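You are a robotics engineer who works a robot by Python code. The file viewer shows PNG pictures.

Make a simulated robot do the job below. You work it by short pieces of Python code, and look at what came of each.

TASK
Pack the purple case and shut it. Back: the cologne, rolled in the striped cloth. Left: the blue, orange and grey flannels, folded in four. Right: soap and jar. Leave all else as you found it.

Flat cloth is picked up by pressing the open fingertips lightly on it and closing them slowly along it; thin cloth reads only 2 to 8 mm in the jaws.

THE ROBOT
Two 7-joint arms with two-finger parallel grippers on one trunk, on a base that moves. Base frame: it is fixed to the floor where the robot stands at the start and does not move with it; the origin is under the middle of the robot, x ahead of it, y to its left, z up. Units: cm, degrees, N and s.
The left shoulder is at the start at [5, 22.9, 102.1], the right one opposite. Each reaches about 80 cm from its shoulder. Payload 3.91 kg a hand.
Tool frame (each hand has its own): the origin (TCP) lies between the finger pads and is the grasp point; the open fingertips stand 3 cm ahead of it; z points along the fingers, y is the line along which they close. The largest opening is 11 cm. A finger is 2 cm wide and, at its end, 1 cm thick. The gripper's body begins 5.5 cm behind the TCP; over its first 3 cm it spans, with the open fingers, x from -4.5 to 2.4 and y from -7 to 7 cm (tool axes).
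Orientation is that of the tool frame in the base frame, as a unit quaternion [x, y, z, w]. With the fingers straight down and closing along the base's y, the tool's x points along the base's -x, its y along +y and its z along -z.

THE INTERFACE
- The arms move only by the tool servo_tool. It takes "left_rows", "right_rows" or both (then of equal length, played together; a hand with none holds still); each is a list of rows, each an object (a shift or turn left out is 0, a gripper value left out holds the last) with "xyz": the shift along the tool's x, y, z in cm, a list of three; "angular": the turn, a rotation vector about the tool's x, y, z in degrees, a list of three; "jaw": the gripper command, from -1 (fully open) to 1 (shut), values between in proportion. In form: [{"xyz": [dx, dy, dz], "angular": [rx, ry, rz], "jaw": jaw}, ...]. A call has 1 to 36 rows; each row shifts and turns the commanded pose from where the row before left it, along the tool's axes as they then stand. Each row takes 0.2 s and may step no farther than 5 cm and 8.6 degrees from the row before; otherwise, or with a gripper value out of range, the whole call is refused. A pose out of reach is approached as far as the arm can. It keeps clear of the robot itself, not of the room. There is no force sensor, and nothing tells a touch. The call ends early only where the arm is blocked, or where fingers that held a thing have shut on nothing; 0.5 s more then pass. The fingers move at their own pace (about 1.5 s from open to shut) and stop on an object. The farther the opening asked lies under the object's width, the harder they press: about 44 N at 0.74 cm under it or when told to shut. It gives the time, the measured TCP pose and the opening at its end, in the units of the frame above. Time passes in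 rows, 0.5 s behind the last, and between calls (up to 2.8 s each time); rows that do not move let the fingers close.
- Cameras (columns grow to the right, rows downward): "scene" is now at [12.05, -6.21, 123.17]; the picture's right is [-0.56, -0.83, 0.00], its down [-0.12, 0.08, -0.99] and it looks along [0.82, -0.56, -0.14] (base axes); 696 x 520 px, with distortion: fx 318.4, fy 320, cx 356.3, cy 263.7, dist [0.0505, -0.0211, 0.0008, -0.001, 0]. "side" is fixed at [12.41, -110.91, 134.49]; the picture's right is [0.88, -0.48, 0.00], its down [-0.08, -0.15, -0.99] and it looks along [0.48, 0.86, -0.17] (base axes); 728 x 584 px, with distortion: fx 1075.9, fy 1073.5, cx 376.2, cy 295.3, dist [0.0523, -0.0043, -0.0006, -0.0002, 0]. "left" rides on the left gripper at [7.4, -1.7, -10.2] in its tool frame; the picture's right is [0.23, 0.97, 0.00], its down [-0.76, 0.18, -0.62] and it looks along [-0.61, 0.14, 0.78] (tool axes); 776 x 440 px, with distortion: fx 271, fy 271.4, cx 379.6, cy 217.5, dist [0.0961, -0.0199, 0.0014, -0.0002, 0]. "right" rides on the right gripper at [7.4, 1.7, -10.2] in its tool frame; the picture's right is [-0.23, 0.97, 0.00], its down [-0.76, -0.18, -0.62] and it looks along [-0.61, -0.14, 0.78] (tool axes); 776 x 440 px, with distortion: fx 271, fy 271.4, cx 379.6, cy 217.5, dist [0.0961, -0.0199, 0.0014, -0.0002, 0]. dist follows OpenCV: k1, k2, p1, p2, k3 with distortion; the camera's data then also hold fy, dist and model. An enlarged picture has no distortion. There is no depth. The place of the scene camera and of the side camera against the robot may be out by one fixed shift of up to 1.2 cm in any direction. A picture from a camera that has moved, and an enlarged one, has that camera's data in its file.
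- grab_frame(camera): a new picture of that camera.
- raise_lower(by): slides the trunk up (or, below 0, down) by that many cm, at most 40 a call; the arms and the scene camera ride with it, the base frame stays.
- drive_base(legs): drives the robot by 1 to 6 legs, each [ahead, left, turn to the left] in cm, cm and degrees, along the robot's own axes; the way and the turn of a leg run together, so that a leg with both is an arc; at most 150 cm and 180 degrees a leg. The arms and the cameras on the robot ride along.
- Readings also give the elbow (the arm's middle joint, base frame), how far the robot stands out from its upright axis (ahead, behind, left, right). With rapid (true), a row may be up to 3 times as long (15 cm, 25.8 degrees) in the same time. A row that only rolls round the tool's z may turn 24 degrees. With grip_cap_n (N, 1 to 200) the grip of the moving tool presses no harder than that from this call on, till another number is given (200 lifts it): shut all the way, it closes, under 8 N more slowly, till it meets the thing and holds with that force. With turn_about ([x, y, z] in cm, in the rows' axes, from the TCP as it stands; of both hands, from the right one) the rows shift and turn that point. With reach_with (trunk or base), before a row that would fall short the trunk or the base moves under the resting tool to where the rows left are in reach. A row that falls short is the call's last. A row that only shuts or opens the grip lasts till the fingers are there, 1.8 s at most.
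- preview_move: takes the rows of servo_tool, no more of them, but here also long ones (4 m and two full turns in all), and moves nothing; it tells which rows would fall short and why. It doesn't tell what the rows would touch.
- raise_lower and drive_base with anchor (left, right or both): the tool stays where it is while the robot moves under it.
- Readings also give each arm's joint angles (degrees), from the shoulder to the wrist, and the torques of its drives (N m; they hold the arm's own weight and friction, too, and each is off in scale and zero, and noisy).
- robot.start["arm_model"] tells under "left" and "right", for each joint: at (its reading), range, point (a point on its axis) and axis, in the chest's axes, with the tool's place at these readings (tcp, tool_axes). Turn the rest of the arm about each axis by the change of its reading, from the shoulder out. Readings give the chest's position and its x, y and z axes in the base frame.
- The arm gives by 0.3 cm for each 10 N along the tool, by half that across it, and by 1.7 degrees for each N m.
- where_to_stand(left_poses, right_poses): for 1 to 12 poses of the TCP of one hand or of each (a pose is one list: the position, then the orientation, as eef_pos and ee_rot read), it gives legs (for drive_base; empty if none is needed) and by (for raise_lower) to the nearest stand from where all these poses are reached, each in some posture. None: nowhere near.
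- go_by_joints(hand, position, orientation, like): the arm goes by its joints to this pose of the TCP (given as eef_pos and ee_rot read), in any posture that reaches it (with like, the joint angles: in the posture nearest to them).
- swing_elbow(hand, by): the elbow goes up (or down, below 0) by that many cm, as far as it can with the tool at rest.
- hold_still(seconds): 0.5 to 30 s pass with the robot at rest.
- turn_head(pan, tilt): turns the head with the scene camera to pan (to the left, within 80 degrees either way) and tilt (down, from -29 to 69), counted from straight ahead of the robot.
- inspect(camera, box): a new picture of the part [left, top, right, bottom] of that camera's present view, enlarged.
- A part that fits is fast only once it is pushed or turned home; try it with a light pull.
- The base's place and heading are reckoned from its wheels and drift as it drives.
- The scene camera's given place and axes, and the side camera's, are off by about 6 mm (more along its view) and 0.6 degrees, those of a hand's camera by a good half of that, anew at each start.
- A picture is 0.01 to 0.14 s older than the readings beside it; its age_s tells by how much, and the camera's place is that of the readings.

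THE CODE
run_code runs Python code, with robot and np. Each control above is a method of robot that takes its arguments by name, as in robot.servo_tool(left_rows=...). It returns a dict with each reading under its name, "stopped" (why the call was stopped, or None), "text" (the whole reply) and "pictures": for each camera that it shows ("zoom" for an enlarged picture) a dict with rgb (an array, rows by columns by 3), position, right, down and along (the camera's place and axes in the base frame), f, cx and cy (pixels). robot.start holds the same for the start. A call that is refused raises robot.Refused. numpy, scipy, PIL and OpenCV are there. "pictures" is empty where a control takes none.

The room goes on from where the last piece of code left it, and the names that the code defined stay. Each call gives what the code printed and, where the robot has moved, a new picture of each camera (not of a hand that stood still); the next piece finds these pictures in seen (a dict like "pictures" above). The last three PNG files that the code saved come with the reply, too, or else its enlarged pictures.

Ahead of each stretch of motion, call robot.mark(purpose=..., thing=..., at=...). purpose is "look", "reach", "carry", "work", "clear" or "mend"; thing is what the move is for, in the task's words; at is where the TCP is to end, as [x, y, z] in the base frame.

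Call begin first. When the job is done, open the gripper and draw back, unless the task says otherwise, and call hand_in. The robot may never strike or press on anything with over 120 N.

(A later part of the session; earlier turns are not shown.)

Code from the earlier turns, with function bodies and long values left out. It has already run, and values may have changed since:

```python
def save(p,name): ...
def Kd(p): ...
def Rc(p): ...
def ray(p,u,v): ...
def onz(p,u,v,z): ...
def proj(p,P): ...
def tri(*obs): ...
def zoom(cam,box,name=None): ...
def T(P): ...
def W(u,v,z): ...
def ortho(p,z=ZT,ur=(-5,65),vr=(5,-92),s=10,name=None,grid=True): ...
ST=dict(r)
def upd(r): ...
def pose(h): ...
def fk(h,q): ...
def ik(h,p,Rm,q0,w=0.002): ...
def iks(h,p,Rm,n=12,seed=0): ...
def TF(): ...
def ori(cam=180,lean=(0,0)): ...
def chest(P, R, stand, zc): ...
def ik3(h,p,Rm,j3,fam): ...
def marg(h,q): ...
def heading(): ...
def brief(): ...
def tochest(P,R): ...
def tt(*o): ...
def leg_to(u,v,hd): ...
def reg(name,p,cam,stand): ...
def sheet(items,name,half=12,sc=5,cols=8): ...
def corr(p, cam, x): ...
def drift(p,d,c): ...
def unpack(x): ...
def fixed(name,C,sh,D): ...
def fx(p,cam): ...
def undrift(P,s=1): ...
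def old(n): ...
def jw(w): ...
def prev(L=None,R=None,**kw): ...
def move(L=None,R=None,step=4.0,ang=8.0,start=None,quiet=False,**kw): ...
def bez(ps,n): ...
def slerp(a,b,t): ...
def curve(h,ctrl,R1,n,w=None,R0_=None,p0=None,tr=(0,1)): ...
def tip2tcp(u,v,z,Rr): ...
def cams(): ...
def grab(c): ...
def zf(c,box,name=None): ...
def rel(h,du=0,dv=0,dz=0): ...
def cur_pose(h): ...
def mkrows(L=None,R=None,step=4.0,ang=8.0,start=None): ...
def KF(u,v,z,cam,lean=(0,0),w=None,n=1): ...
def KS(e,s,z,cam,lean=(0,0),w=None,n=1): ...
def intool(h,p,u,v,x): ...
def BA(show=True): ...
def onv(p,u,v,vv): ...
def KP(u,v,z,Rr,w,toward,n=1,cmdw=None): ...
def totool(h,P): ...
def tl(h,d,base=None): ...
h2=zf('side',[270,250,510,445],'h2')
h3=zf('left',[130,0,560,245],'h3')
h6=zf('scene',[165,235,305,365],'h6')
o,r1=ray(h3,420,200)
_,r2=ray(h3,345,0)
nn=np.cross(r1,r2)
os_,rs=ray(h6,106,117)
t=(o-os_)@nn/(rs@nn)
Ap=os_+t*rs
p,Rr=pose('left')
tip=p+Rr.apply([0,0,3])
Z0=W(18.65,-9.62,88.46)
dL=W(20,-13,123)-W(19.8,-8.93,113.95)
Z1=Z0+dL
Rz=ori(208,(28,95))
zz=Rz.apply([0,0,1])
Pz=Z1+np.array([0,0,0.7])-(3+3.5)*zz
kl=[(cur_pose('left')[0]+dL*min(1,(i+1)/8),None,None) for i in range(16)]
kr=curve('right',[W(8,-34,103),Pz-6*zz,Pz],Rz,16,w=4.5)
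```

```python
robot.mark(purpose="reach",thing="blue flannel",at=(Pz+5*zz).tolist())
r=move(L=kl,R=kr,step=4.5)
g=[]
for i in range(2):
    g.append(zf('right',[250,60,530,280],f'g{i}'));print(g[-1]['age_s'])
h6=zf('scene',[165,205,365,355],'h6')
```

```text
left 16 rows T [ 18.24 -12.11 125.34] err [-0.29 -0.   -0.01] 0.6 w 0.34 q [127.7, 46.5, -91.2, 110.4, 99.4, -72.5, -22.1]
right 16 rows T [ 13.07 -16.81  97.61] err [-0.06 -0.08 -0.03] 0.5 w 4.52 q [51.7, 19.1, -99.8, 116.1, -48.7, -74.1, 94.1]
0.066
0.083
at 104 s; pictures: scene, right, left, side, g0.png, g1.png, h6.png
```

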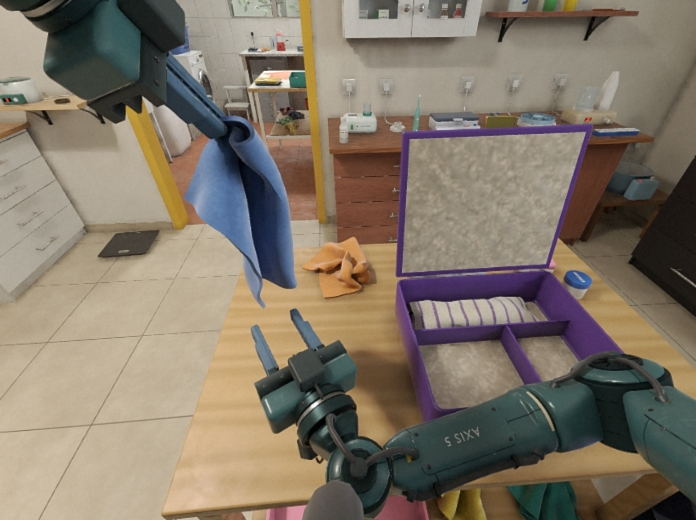

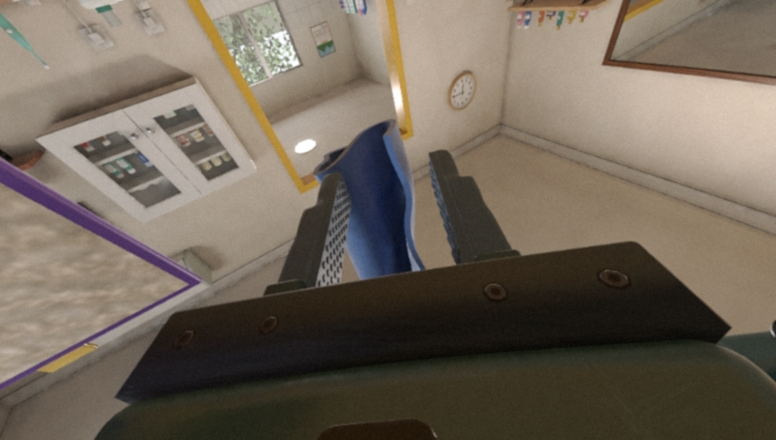

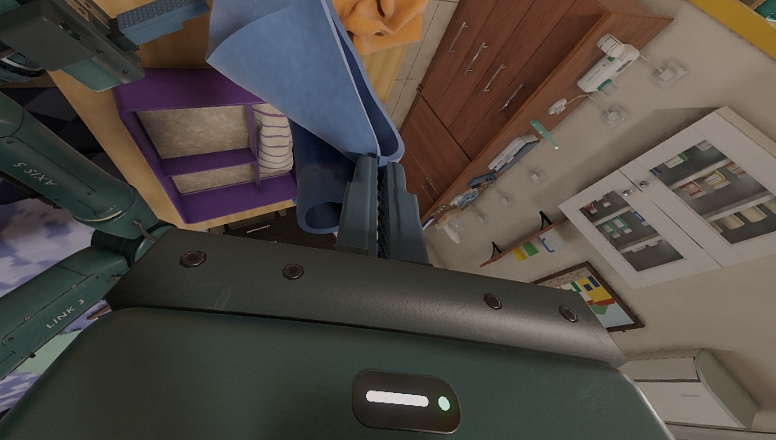

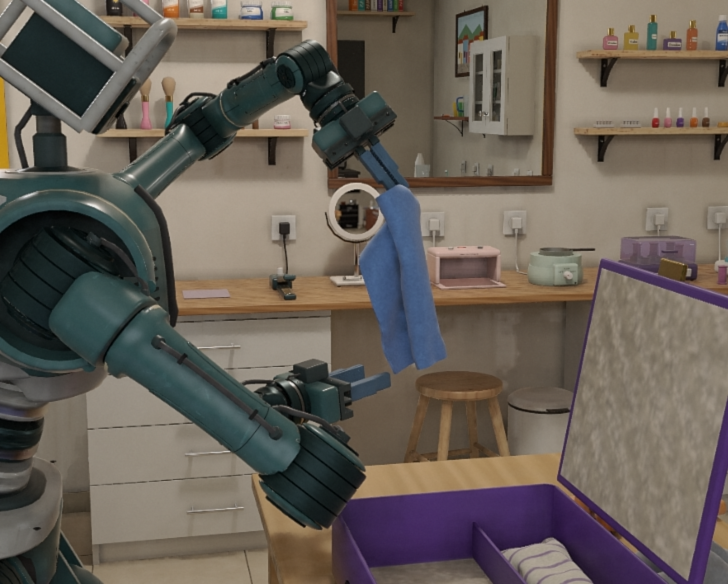

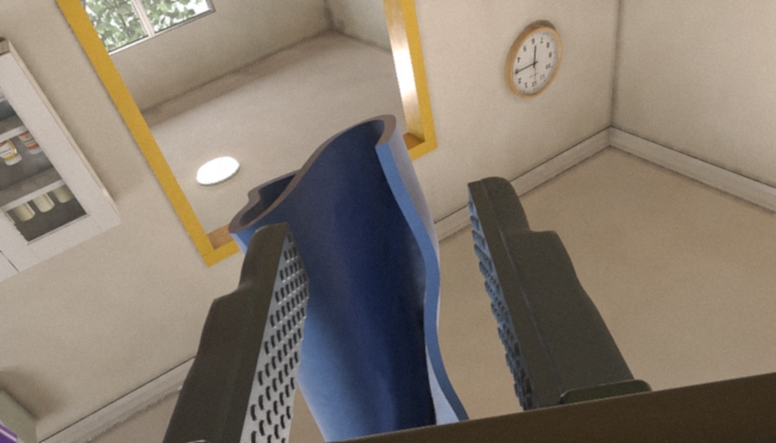

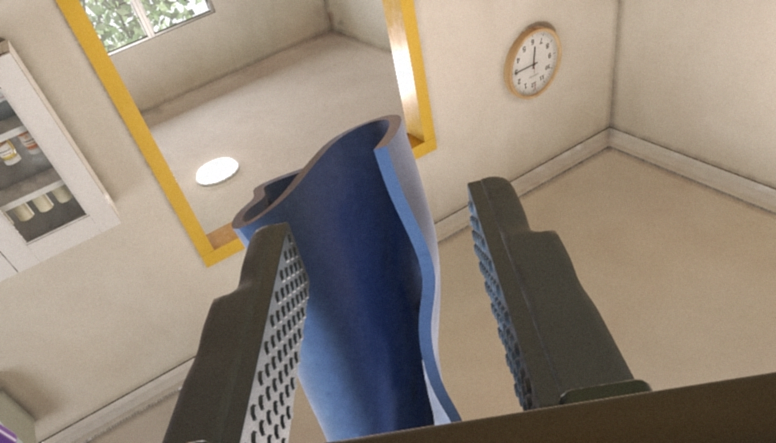

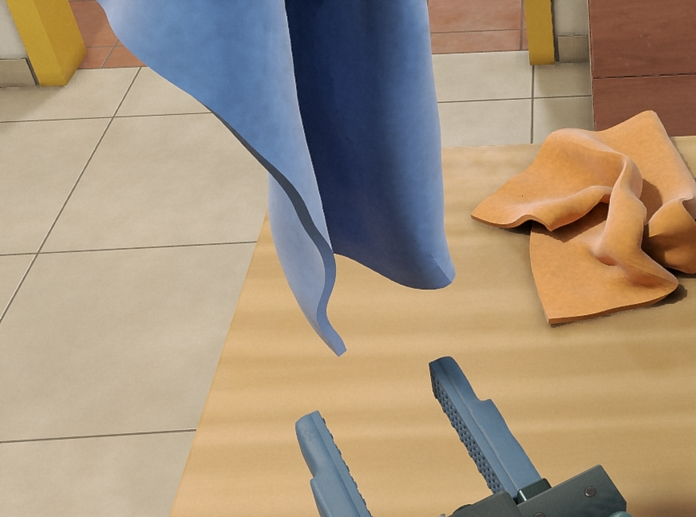

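```python
brief()
g0=zf('right',[250,60,530,280]);h6=zf('scene',[165,205,365,355],'h6');h2=zf('side',[330,290,480,410],'h2');save(g0,'g0.png')
```

```text
left T [ 18.24 -12.11 125.34] w 0.34 q [127.7, 46.5, -91.2, 110.4, 99.4, -72.5, -22.1] elb [ -4.95  19.97 131.11]
right T [ 13.07 -16.81  97.61] w 4.52 q [51.7, 19.1, -99.8, 116.1, -48.7, -74.1, 94.1] elb [  0.97 -55.2   98.4 ]
t 103.0 chest [-27.61 -24.27 117.22] hd 0.48 out [49.0, 30.0, 50.0, 37.0] stopped None
at 104 s; pictures: h6.png, h2.png, g0.png
```

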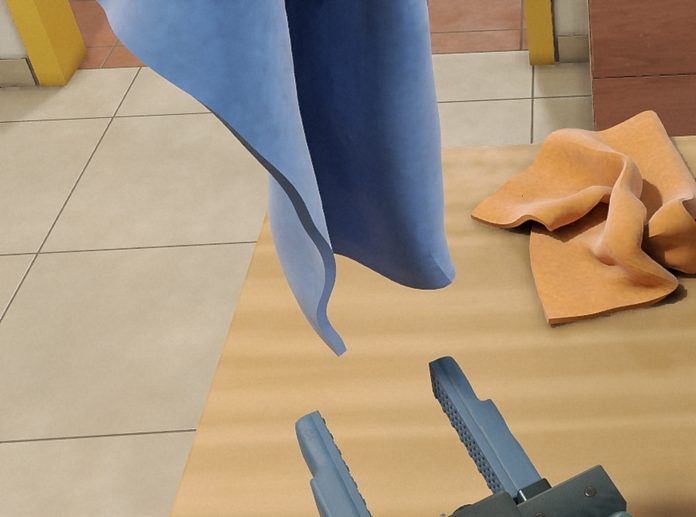

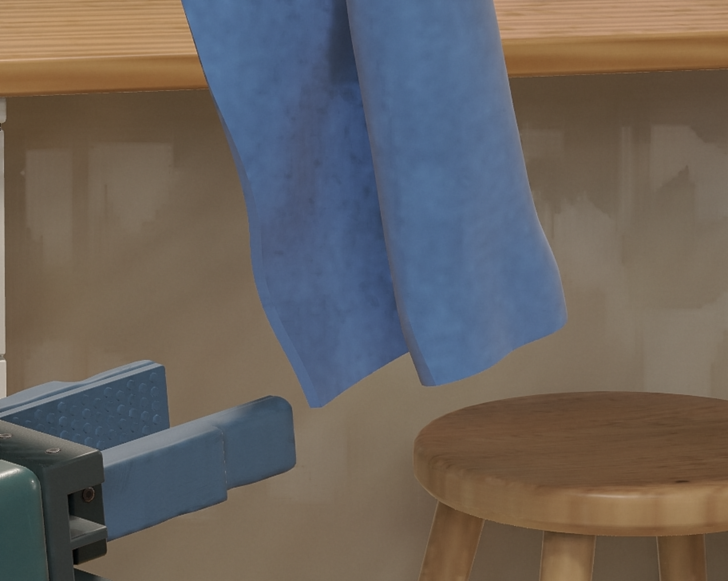

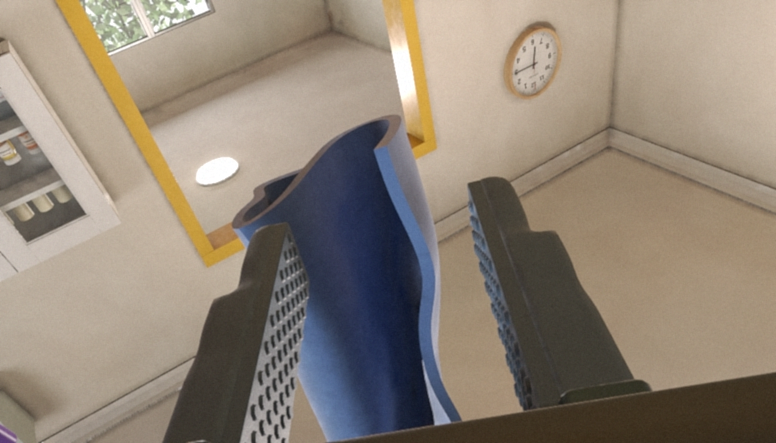

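```python
X,e_=tri((g0,381,149),(h6,342,353),(h2,316,407));print(T(X),totool('right',X),e_)
for pr in(((g0,381,149),(h6,342,353)),((g0,381,149),(h2,316,407))): X_,e2=tri(*pr);print(totool('right',X_),e2)
p,Rr=pose('right');pts=[p+Rr.apply([x,s*2.26,3]) for s in(-1,1) for x in(1,-1)];print(proj(h6,pts),proj(h2,pts),proj(g0,pts))
```

```text
[ 18.68 -13.66  97.45] [0.77 0.17 6.38] [0.18 0.22 0.26]
[0.78 0.07 6.68] [0.06 0.06]
[0.87 0.13 6.12] [0.14 0.14]
[[428.04 393.13]
 [423.44 363.44]
 [324.69 437.88]
 [316.67 408.31]] [[290.52 459.23]
 [285.77 391.25]
 [188.82 427.63]
 [183.85 361.12]] [[295.74 215.35]
 [317.44 277.17]
 [469.64 178.6 ]
 [478.27 246.05]]
at 104 s; pictures: none, as the robot has not moved
```

```python
P1=tl('right',[-0.35,0.3,5.2])
robot.mark(purpose="reach",thing="blue flannel",at=P1.tolist())
r=move(R=[(P1,None,3.6,4),(None,None,0,4),(None,None,0,2)],grip_cap_n=35)
g0=zf('right',[290,80,490,250],'g0');h6=zf('scene',[205,235,345,340],'h6')
```

```text
right 10 rows T [ 17.45 -14.12  98.43] err [-0.09 -0.08 -0.02] 0.5 w 0.29 q [55.1, 14.6, -96.4, 107.6, -43.9, -69.2, 95.6]
at 107 s; pictures: scene, right, side, g0.png, h6.png
```

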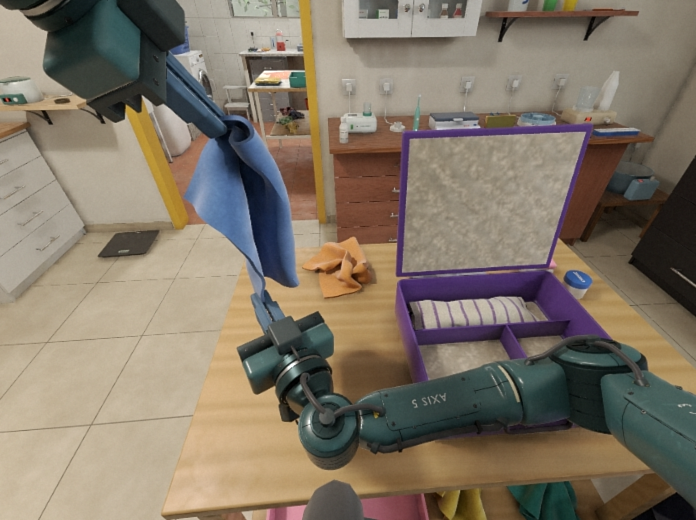

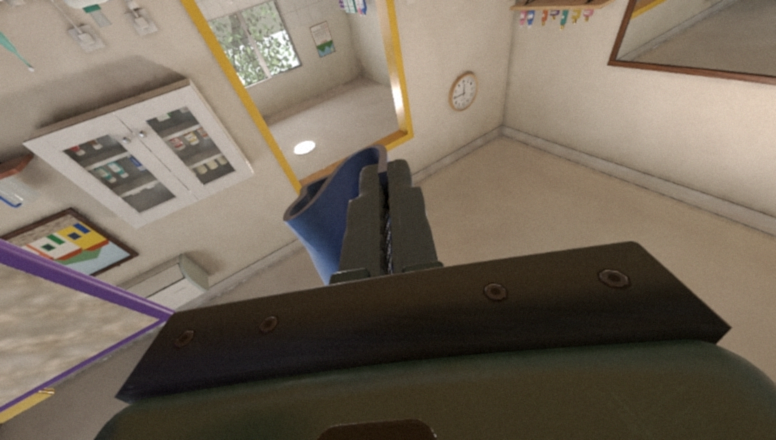

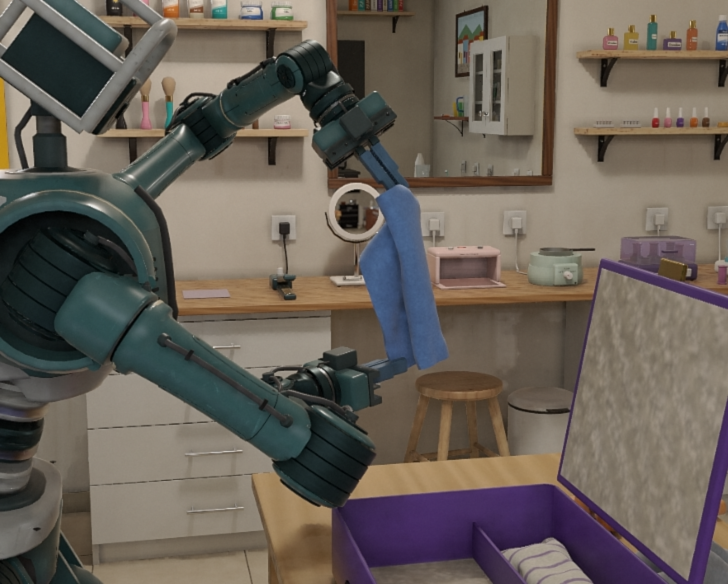

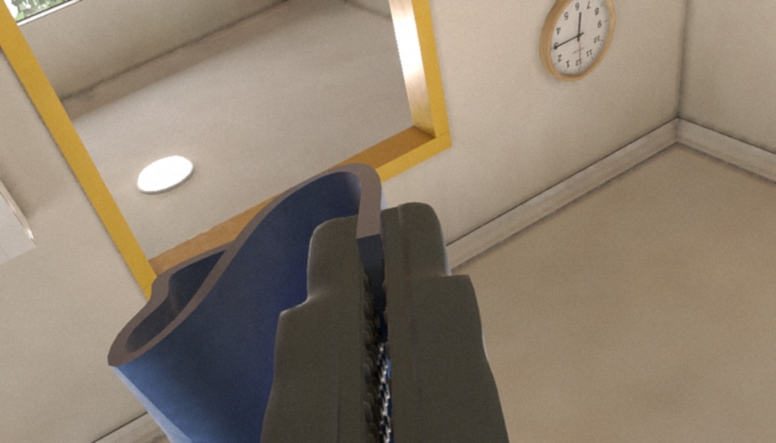

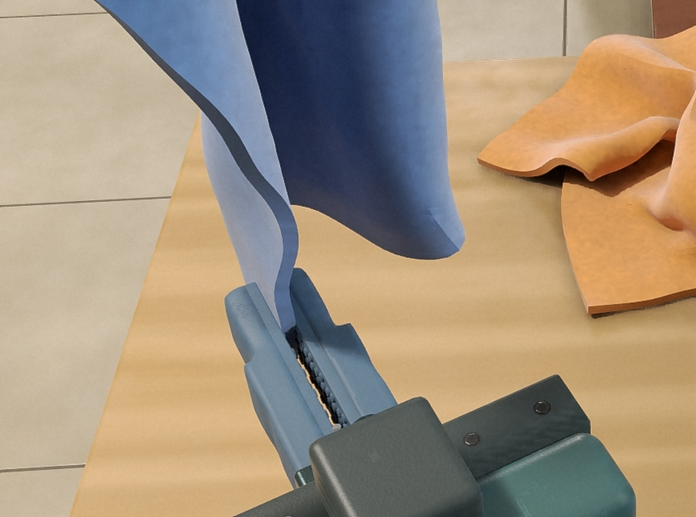

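```python
def tips(h): p,Rr=cur_pose(h);return p+Rr.apply([0,0,3.0])
def tcurve(h,ctrl,R1,n,w=None,tr=(0,1),start=None):
    p,Rr=cur_pose(h) if start is None else start[:2];t0=p+Rr.apply([0,0,3.0]);out=[]
    for i,P in enumerate(bez([t0]+[W(*c) for c in ctrl],n)):
        Q=slerp(Rr,R1,np.clip(((i+1)/n-tr[0])/(tr[1]-tr[0]),0,1));out.append((P-Q.apply([0,0,3.0]),Q,w))
    return out
def tp(k): return k[0]+k[1].apply([0,0,3.0])
kr=tcurve('right',[(20,-18,101),(19,-23,110),(19,-23,117)],ori(-90,(15,30)),16)
kl=tcurve('left',[(20,-6,122),(20,-1,115),(20,-2,106)],ori(90,(-55,50)),16)
print([round(np.linalg.norm(tp(a_)-tp(b_)),1) for a_,b_ in zip(kl,kr)])
kl+=[(None,None,4.0,3)]
kl+=tcurve('left',[(20,2,106),(19,3,99)],ori(90,(-70,70)),5,start=kl[-2])
prev(L=kl,R=kr)
robot.mark(purpose="work",thing="blue flannel",at=kr[-1][0].tolist())
r=move(L=kl,R=kr,step=4.5,ang=8.5)
```

```text
[np.float64(23.6), np.float64(22.9), np.float64(22.1), np.float64(21.3), np.float64(20.6), np.float64(20.0), np.float64(19.5), np.float64(19.1), np.float64(19.0), np.float64(19.0), np.float64(19.3), np.float64(19.9), np.float64(20.6), np.float64(21.5), np.float64(22.6), np.float64(23.7)]
preview 24 rows: every row is in reach
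left 24 rows T [17.95  5.61 99.97] err [-0.09 -0.04 -0.06] 0.3 w 4.06 q [76.4, 80.5, -94.1, 97.4, 163.7, -49.8, -116.4]
right 24 rows T [ 17.31 -23.54 119.56] err [-0.24 -0.15 -0.04] 0.8 w 0.26 q [121.5, 19.9, -89.9, 102.1, 92.6, -82.9, -5.1]
at 113 s; pictures: scene, right, left, side
```

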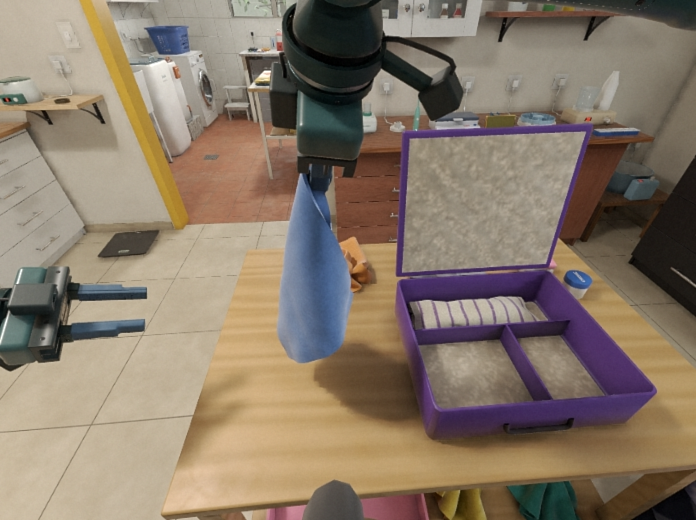

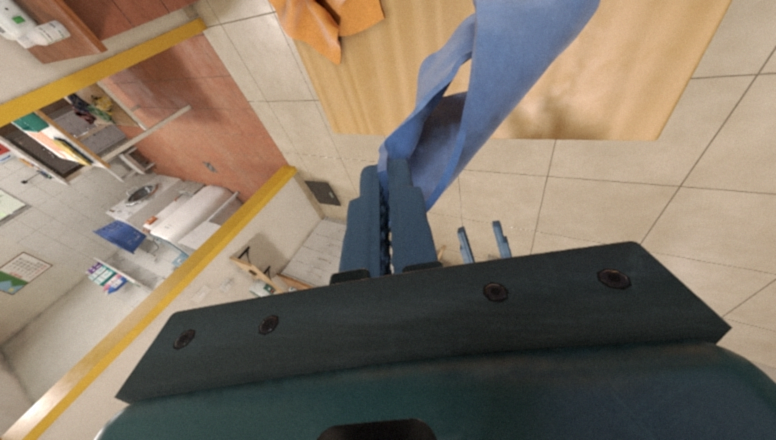

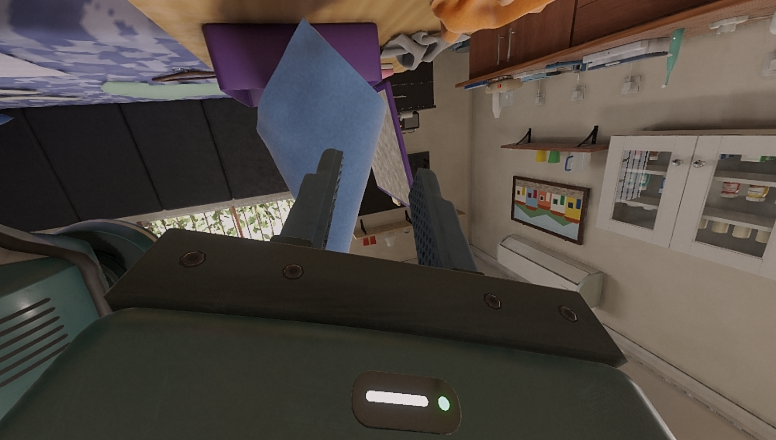

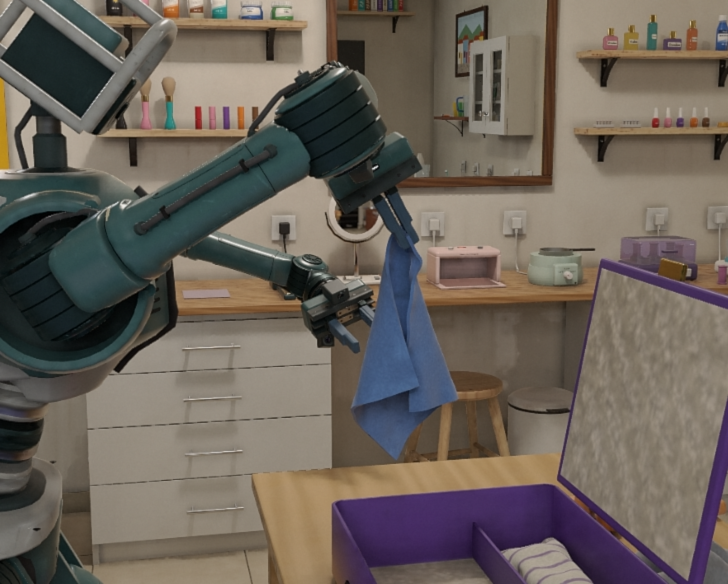

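```python
h1=zf('scene',[190,160,470,370],'h1');h2=zf('side',[260,215,560,465],'h2');h3=zf('right',[300,0,640,230],'h3')
```

```text
at 117 s; pictures: h1.png, h2.png, h3.png
```

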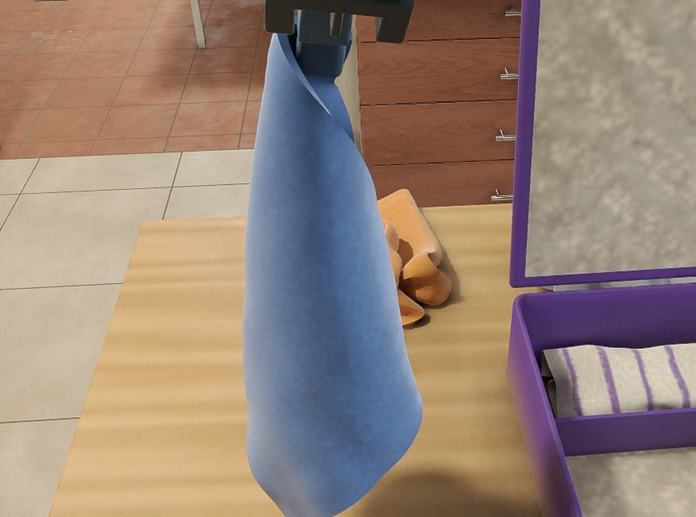

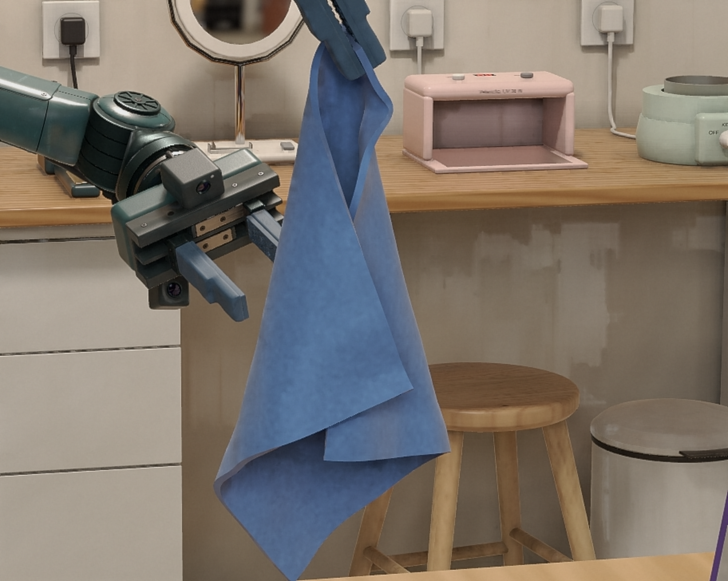

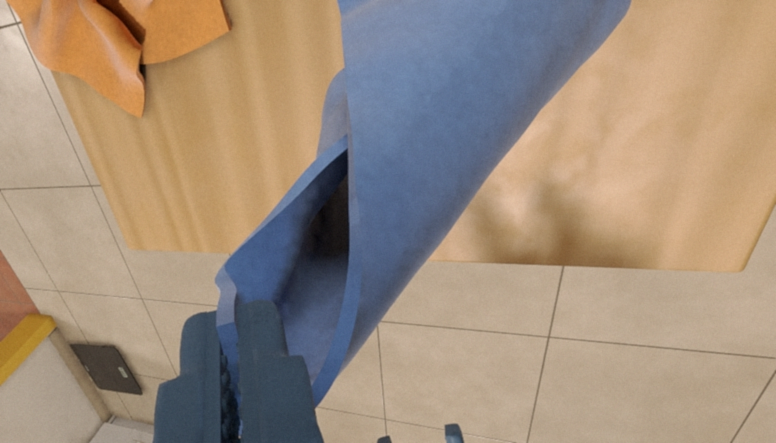

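```python
def ocurve(h,ctrl,o0,o1,n,w=None,start=None,tr=(0,1)):
    """tip path with cam heading and lean vector interpolated; o=(cam,(heading,angle))"""
    p,Rr=cur_pose(h) if start is None else start[:2];t0=p+Rr.apply([0,0,3.0]);out=[]
    lv=lambda o:o[1][1]*np.array([np.cos(np.radians(o[1][0])),np.sin(np.radians(o[1][0]))])
    for i,P in enumerate(bez([t0]+[W(*c) for c in ctrl],n)):
        t=np.clip(((i+1)/n-tr[0])/(tr[1]-tr[0]),0,1);l=lv(o0)*(1-t)+lv(o1)*t
        Q=ori(o0[0]*(1-t)+o1[0]*t,(np.degrees(np.arctan2(l[1],l[0])),np.linalg.norm(l)));out.append((P-Q.apply([0,0,3.0]),Q,w))
    return out
for o1 in [(-225,(100,35)),(-215,(90,35)),(-225,(80,30))]:
    kk=KF(22,-15,115,*o1)
    print(o1,[np.round(ik3('right',*tochest(kk[0],kk[1]),j3,'B')) for j3 in(-120,-90,-70)])
oR=(-220,(95,35))
kr=ocurve('right',[(22,-15,115)],(-90,(15,30)),oR,18)
kl=ocurve('left',[(14,3,99),(12,-1,100)],(90,(-70,70)),(140,(-40,60)),18)
prev(L=kl,R=kr)
```

```text
(-225, (100, 35)) [array([ 126.,    7., -120.,   67.,  162.,  -64.,   86.]), array([109.,  12., -90.,  67., 129., -75., 101.]), array([ 97.,  10., -70.,  67., 111., -85., 107.])]
(-215, (90, 35)) [array([ 128.,    9., -120.,   74.,  158.,  -56.,   78.]), array([110.,  14., -90.,  74., 124., -69.,  95.]), array([ 97.,  12., -70.,  74., 106., -81., 101.])]
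(-225, (80, 30)) [array([ 131.,    8., -120.,   76.,  150.,  -56.,   94.]), array([112.,  13., -90.,  76., 117., -70., 110.]), array([ 98.,  11., -70.,  76.,  99., -83., 114.])]
preview 36 rows: every row is in reach
at 121 s; pictures: scene, side
```

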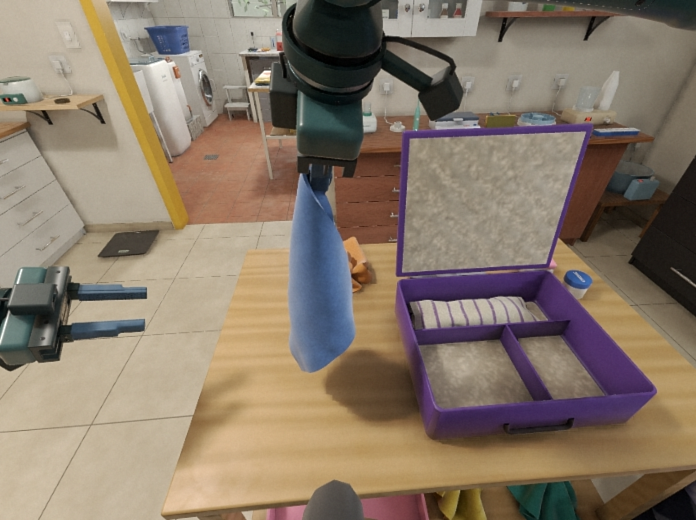

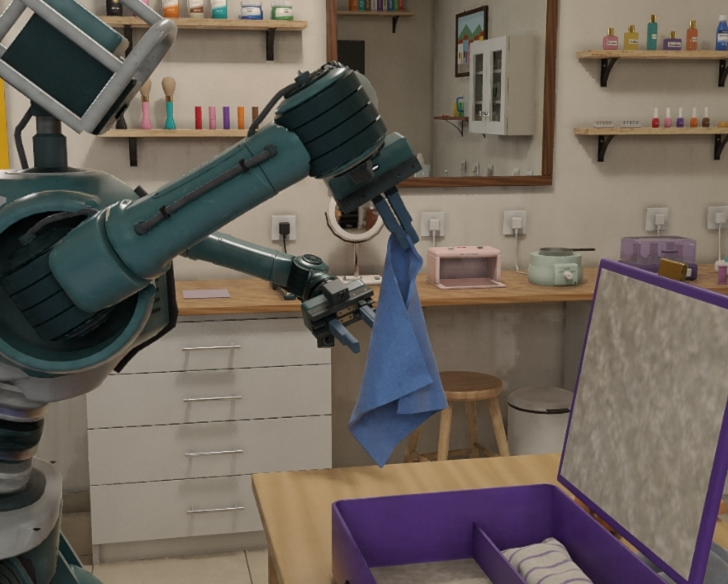

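```python
def ease(n,a=0.25):
    t=np.linspace(0,1,2001);v=np.minimum(1,np.minimum(t,1-t)/a);s=np.cumsum(v);s=(s-s[0])/(s[-1]-s[0]);return np.interp(np.linspace(0,1,n+1)[1:],t,s)
def bezt(ps,ts):
    ps=np.array(ps,float);out=[]
    for t in ts:
        q=ps.copy()
        while len(q)>1:q=q[:-1]*(1-t)+q[1:]*t
        out.append(q[0])
    return out
def lerp_o(o0,o1,t):
    lv=lambda o:o[1][1]*np.array([np.cos(np.radians(o[1][0])),np.sin(np.radians(o[1][0]))])
    l=lv(o0)*(1-t)+lv(o1)*t;return ori(o0[0]*(1-t)+o1[0]*t,(np.degrees(np.arctan2(l[1],l[0])),np.linalg.norm(l)))
def ocurve(h,ctrl,o0,o1,n,w=None,start=None,tr=(0,1),a=0.2):
    p,Rr=cur_pose(h) if start is None else start[:2];t0=p+Rr.apply([0,0,3.0]);out=[];ts=ease(n,a)
    for t,P in zip(ts,bezt([t0]+[W(*c) for c in ctrl],ts)):
        Q=lerp_o(o0,o1,np.clip((t-tr[0])/(tr[1]-tr[0]),0,1));out.append((P-Q.apply([0,0,3.0]),Q,w))
    return out
kr=ocurve('right',[(21,-18,117),(22,-15,116),(22,-15,111.5)],(-90,(15,30)),oR,22)
robot.mark(purpose="work",thing="blue flannel",at=kr[-1][0].tolist())
r=move(R=kr,step=4.9,ang=8.5)
```

```text
right 22 rows T [ 21.93 -16.82 114.02] err [-0.22 -0.11  0.06] 0.5 w 0.26 q [104.6, 15.0, -89.0, 75.5, 121.8, -68.5, 99.8]
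at 126 s; pictures: scene, right, side
```

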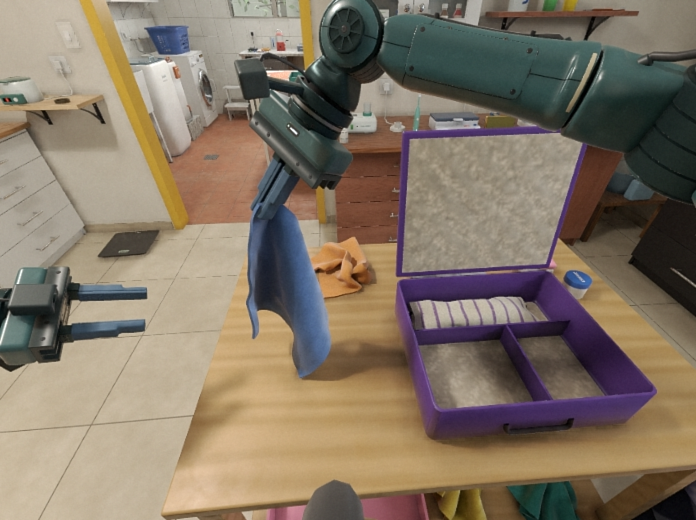

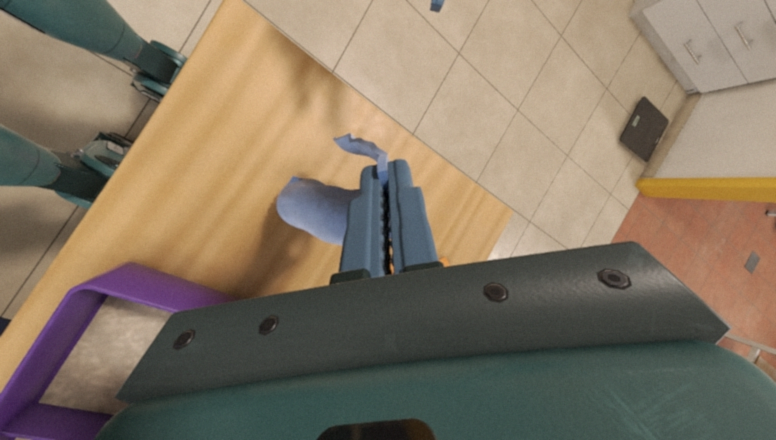

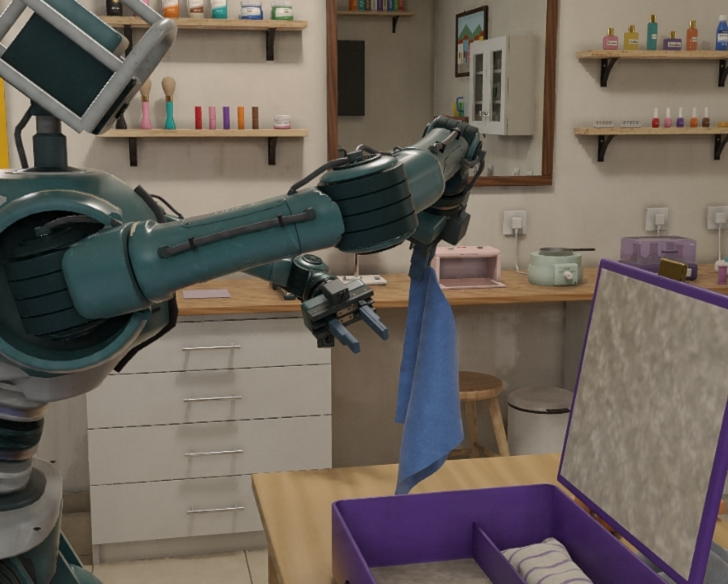

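```python
h1=zf('scene',[170,190,430,385],'h1');h2=zf('side',[280,255,580,500],'h2');h3=zf('right',[240,105,480,255],'h3');h4=zf('left',[230,0,490,170])
```

```text
at 131 s; pictures: h1.png, h2.png, h3.png
```

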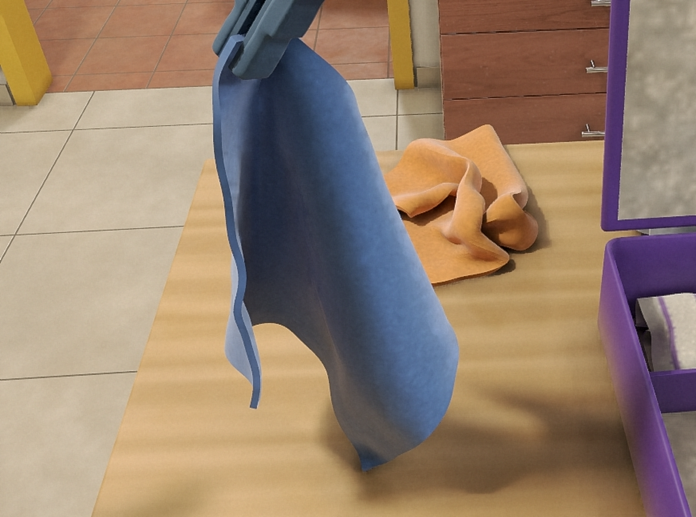

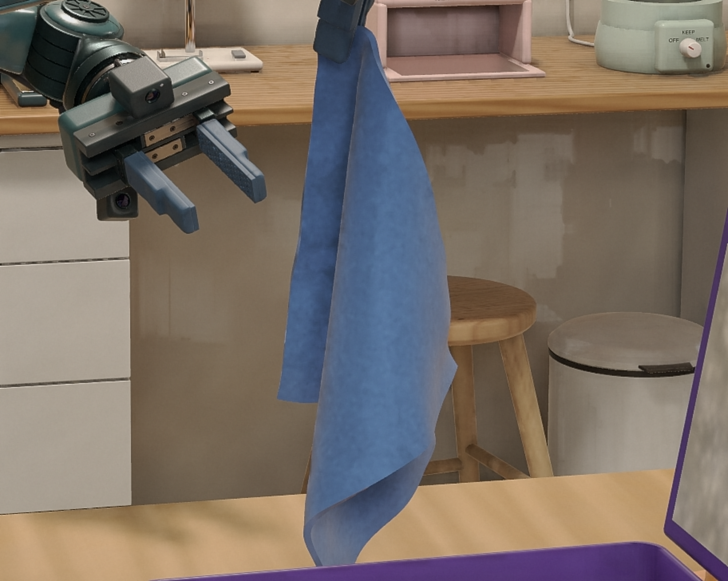

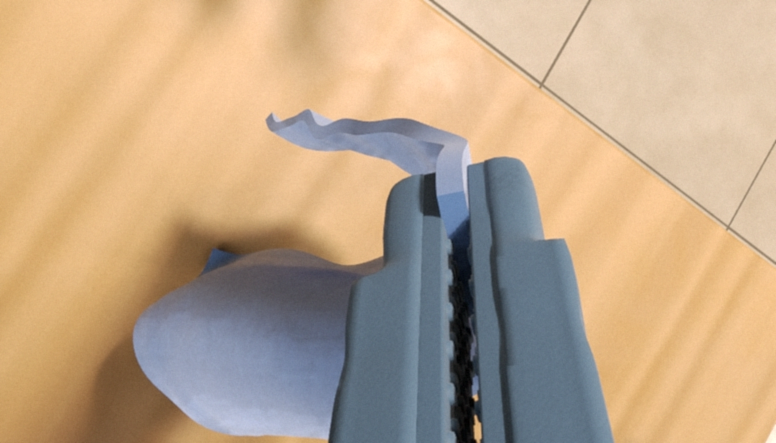

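```python
Bc,e_=tri((h1,253,407),(h2,279,400),(h3,270,122));print(T(Bc),e_,np.linalg.norm(Bc-tips('right')))
print('bottom',tt((h1,365,470),(h3,214,250)),'flap',tt((h1,226,355),(h2,318,403)))
for hd,ln in[(15,60),(5,60),(0,55),(-10,55)]:
    Rr=ori(180+hd,(hd,ln));P=Bc-1.2*Rr.apply([0,0,1])
    print(hd,ln,[np.round(ik3('left',*tochest(P,Rr),j3,'B')) for j3 in(-120,-90,-60)])
```

```text
[ 18.49 -12.54  89.84] [0.13 0.11 0.08] 22.0805743292762
bottom (array([ 19.66, -18.47,  80.67]), array([0.13, 0.13])) flap (array([ 22.12, -10.16,  89.35]), array([0.77, 0.77]))
15 60 [array([  84.,   24., -120.,  120.,   16., -100.,  125.]), array([  55.,   31.,  -90.,  120.,   -5., -102.,   97.]), array([ 26.,  24., -60., 120., -24., -95.,  70.])]
5 60 [array([  82.,   30., -120.,  124.,    7.,  -91.,  118.]), array([ 54.,  37., -90., 124.,  -6., -91.,  93.]), array([ 26.,  30., -60., 124., -18., -86.,  68.])]
0 55 [array([  85.,   34., -120.,  126.,   11.,  -82.,  113.]), array([ 57.,  40., -90., 126.,   2., -85.,  90.]), array([ 29.,  34., -60., 126.,  -7., -84.,  66.])]
-10 55 [array([  85.,   40., -120.,  127.,    6.,  -71.,  106.]), array([ 58.,  46., -90., 127.,   3., -73.,  83.]), array([ 30.,  40., -60., 127.,  -0., -73.,  61.])]
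at 131 s; pictures: none, as the robot has not moved
```

```python
oL=(194,(14,65));Rr=ori(*oL);zz=Rr.apply([0,0,1]);xx=Rr.apply([1,0,0])
tpre=T(Bc-3.0*zz-0.8*xx)
kl=ocurve('left',[(12,1,98),T(Bc-13*zz),tpre],(90,(-70,70)),oL,17,w=4.5,tr=(0,0.9))
prev(L=kl)
robot.mark(purpose="reach",thing="blue flannel",at=(Bc-1.2*zz).tolist())
r=move(L=kl,step=4.9,ang=8.55)
g0=zf('left',[250,50,530,270],'g0');h1=zf('scene',[195,270,335,375],'h1');h2=zf('side',[340,370,460,466],'h2')
```

```text
preview 28 rows: left hand would fall short: row 12, 13, 14, 15, 16, 17, 18, 19, 20, 21, 22, 23, 25 (row 12: joint 4 at its end (1 is at the shoulder); short by 0.4 cm and 1.0 degrees; another posture of the arm reaches the last pose; with reach_with the robot looks for a place from which the rows are in reach)
left 18 rows T [10.34 -3.22 98.73] err [-3.21 10.56  5.63] 54.7 w 4.55 q [77.8, 85.3, -95.3, 143.6, 42.2, -36.8, 35.5]
at 133 s; pictures: scene, left, side, g0.png, h1.png, h2.png
```

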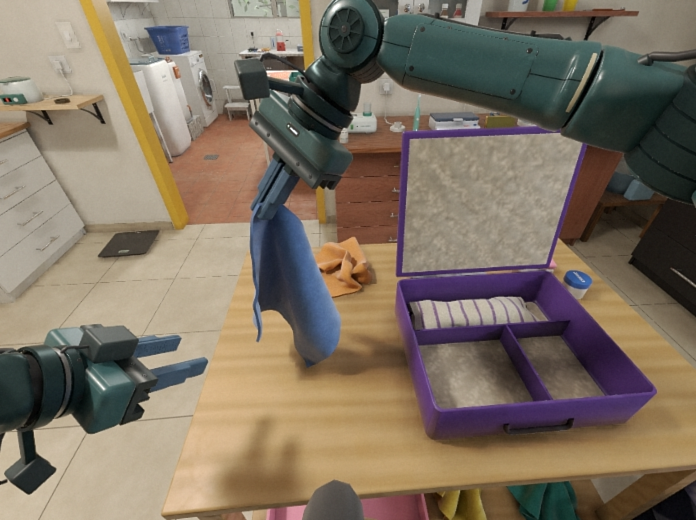

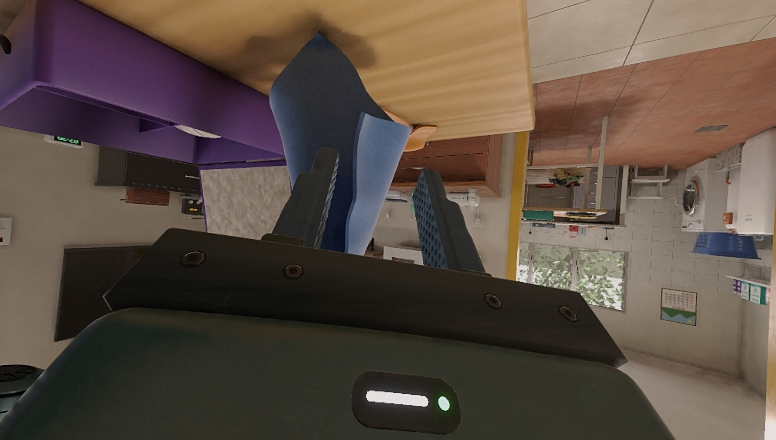

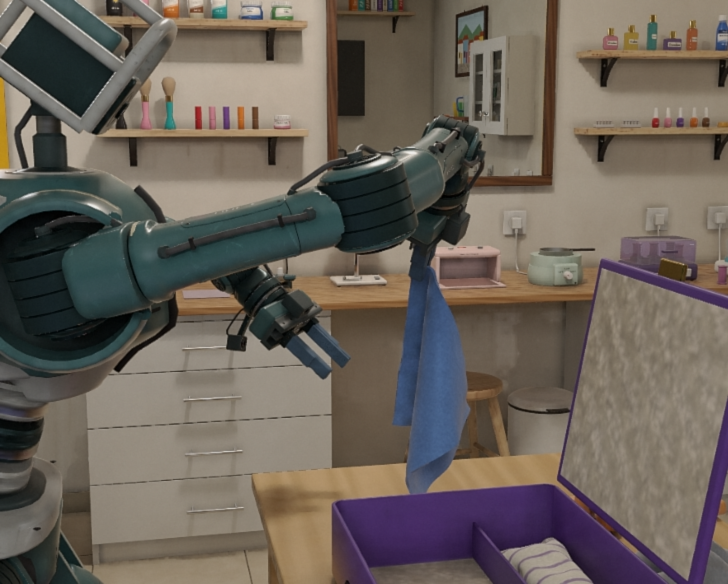

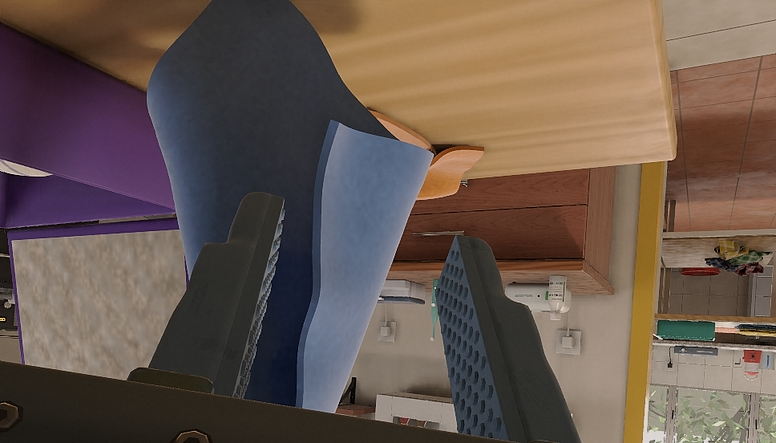

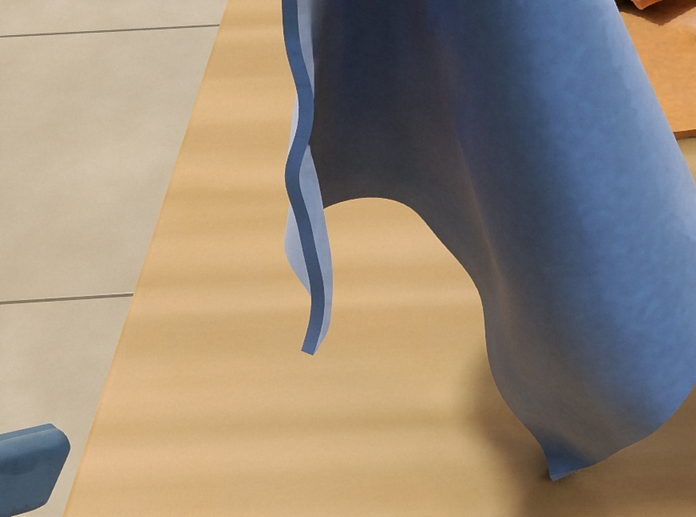

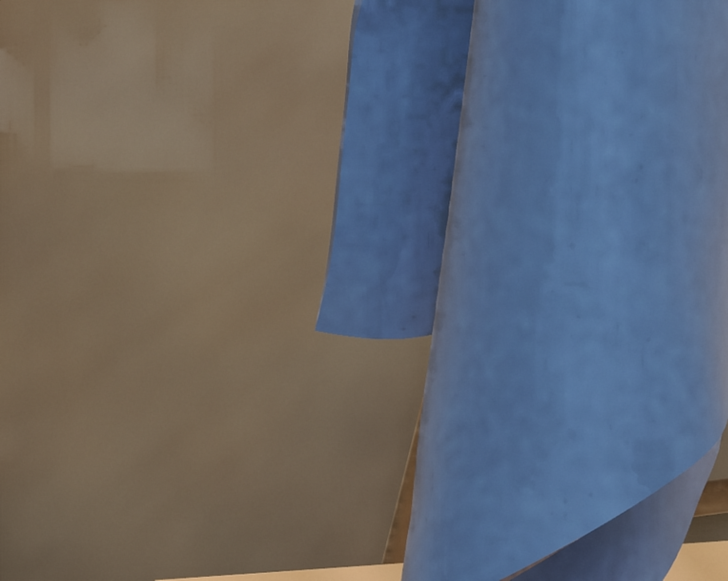

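```python
def go(L=None,R=None,step=4.9,ang=8.55,**kw):
    out,cur,wc=mkrows(L,R,step,ang);n=len(next(iter(out.values())))
    rows={h+'_rows':v[:36] for h,v in out.items()}
    t=robot.preview_move(**rows)['text']
    if 'every row is in reach' not in t:
        print('NOT MOVED',n,t[:700]);return None
    return move(L,R,step=step,ang=ang,**kw)
Bc,e_=tri((h1,308,353),(h2,315,331),(g0,335,121));print(T(Bc),e_)
Rr=ori(*oL);zz=Rr.apply([0,0,1]);xx=Rr.apply([1,0,0]);tpre=T(Bc-2.5*zz-0.8*xx);print(tpre)
kl=tcurve('left',[(13,-8,94),(12.5,-13.5,92.5),tpre],Rr,9,w=4.5,tr=(0.05,1))
r=go(L=kl)
g0=zf('left',[250,50,530,270],'g0');h1=zf('scene',[195,270,335,375],'h1');h2=zf('side',[340,370,460,466],'h2')
```

```text
[ 18.86 -11.03  89.6 ] [0.1  0.4  0.31]
[ 16.98 -11.5   91.38]
NOT MOVED 9 left hand would fall short: row 1, 2, 3, 4, 5, 6, 7, 8 (row 1: joint 4 at its end (1 is at the shoulder); short by 1.2 cm and 3.0 degrees; another posture of the arm reaches the last pose; with reach_with the robot looks for a place from which the rows are in reach)
at 133 s; pictures: scene, side, g0.png, h1.png, h2.png
```

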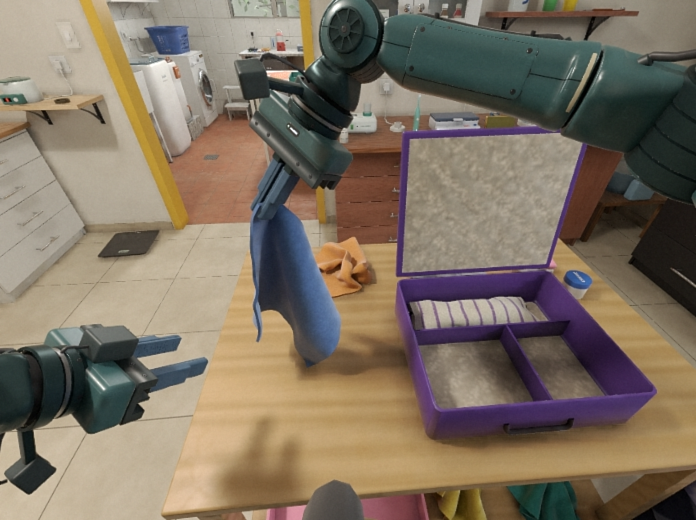

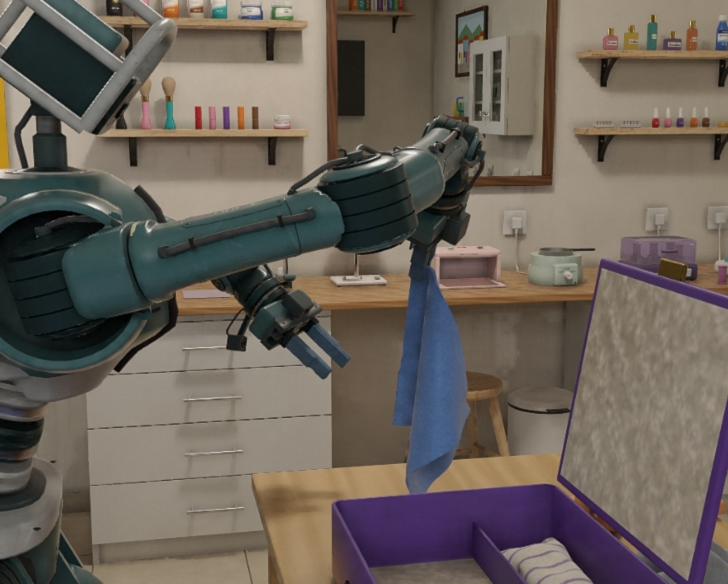

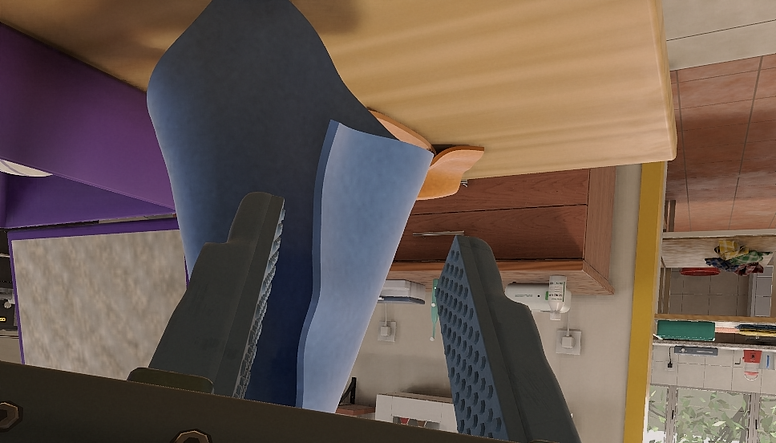

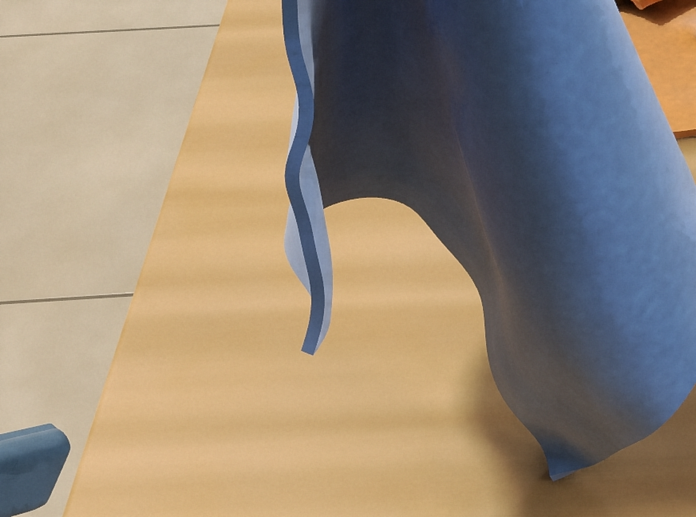

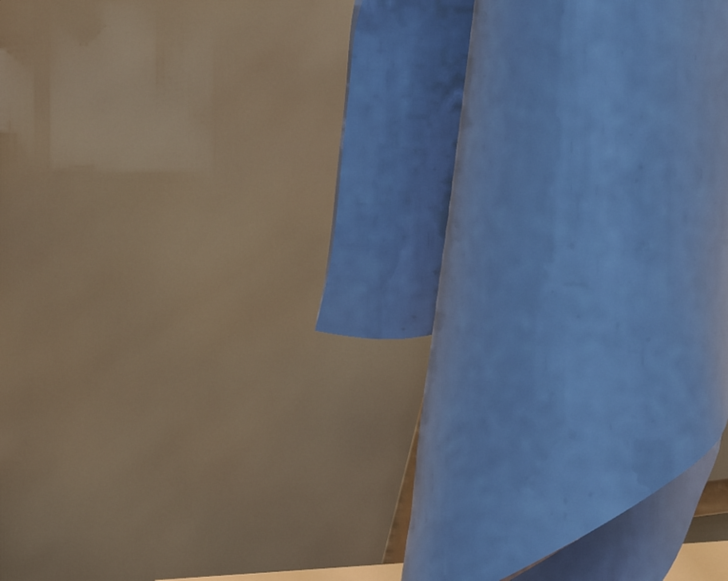

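```python
def shoulder(h): return np.array(ST['chest position'])+np.array(ST['chest axes']).T@np.array([5,22.9 if h=='left' else -22.9,0])
def wcurve(h,P1,R1,n,w=None,bulge=0.0):
    p,R0_=cur_pose(h);S=shoulder(h);a0=p-R0_.apply([0,0,19])-S;a1=P1-R1.apply([0,0,19])-S;out=[]
    for t in ease(n,0.15):
        dd=a0*(1-t)+a1*t;dd=dd/np.linalg.norm(dd)*(np.linalg.norm(a0)*(1-t)+np.linalg.norm(a1)*t+bulge*np.sin(np.pi*t))
        Q=slerp(R0_,R1,t);out.append((S+dd+Q.apply([0,0,19]),Q,w))
    return out
Bc=W(18.9,-11.3,89.6);tpre=Bc-3.0*zz-0.8*xx
kl=wcurve('left',tpre-3*zz,Rr,9,w=4.5,bulge=0.5)
print(np.array([T(tp(k)) for k in kl]))
r=go(L=kl)
g0=zf('left',[250,50,530,270],'g0');h1=zf('scene',[195,270,335,375],'h1');h2=zf('side',[340,370,460,466],'h2')
```

```text
[[ 13.35  -4.92  96.42]
 [ 15.73  -6.09  95.32]
 [ 17.54  -7.47  94.23]
 [ 18.62  -8.85  93.3 ]
 [ 18.99 -10.05  92.58]
 [ 18.77 -10.97  92.09]
 [ 18.07 -11.56  91.79]
 [ 17.05 -11.84  91.63]
 [ 16.59 -11.88  91.59]]
left 9 rows T [ 13.97 -12.51  92.87] err [0.02 0.02 0.01] 0.5 w 4.55 q [54.6, 31.2, -93.4, 128.6, -11.1, -110.4, 97.5]
at 136 s; pictures: scene, left, side, g0.png, h1.png, h2.png
```

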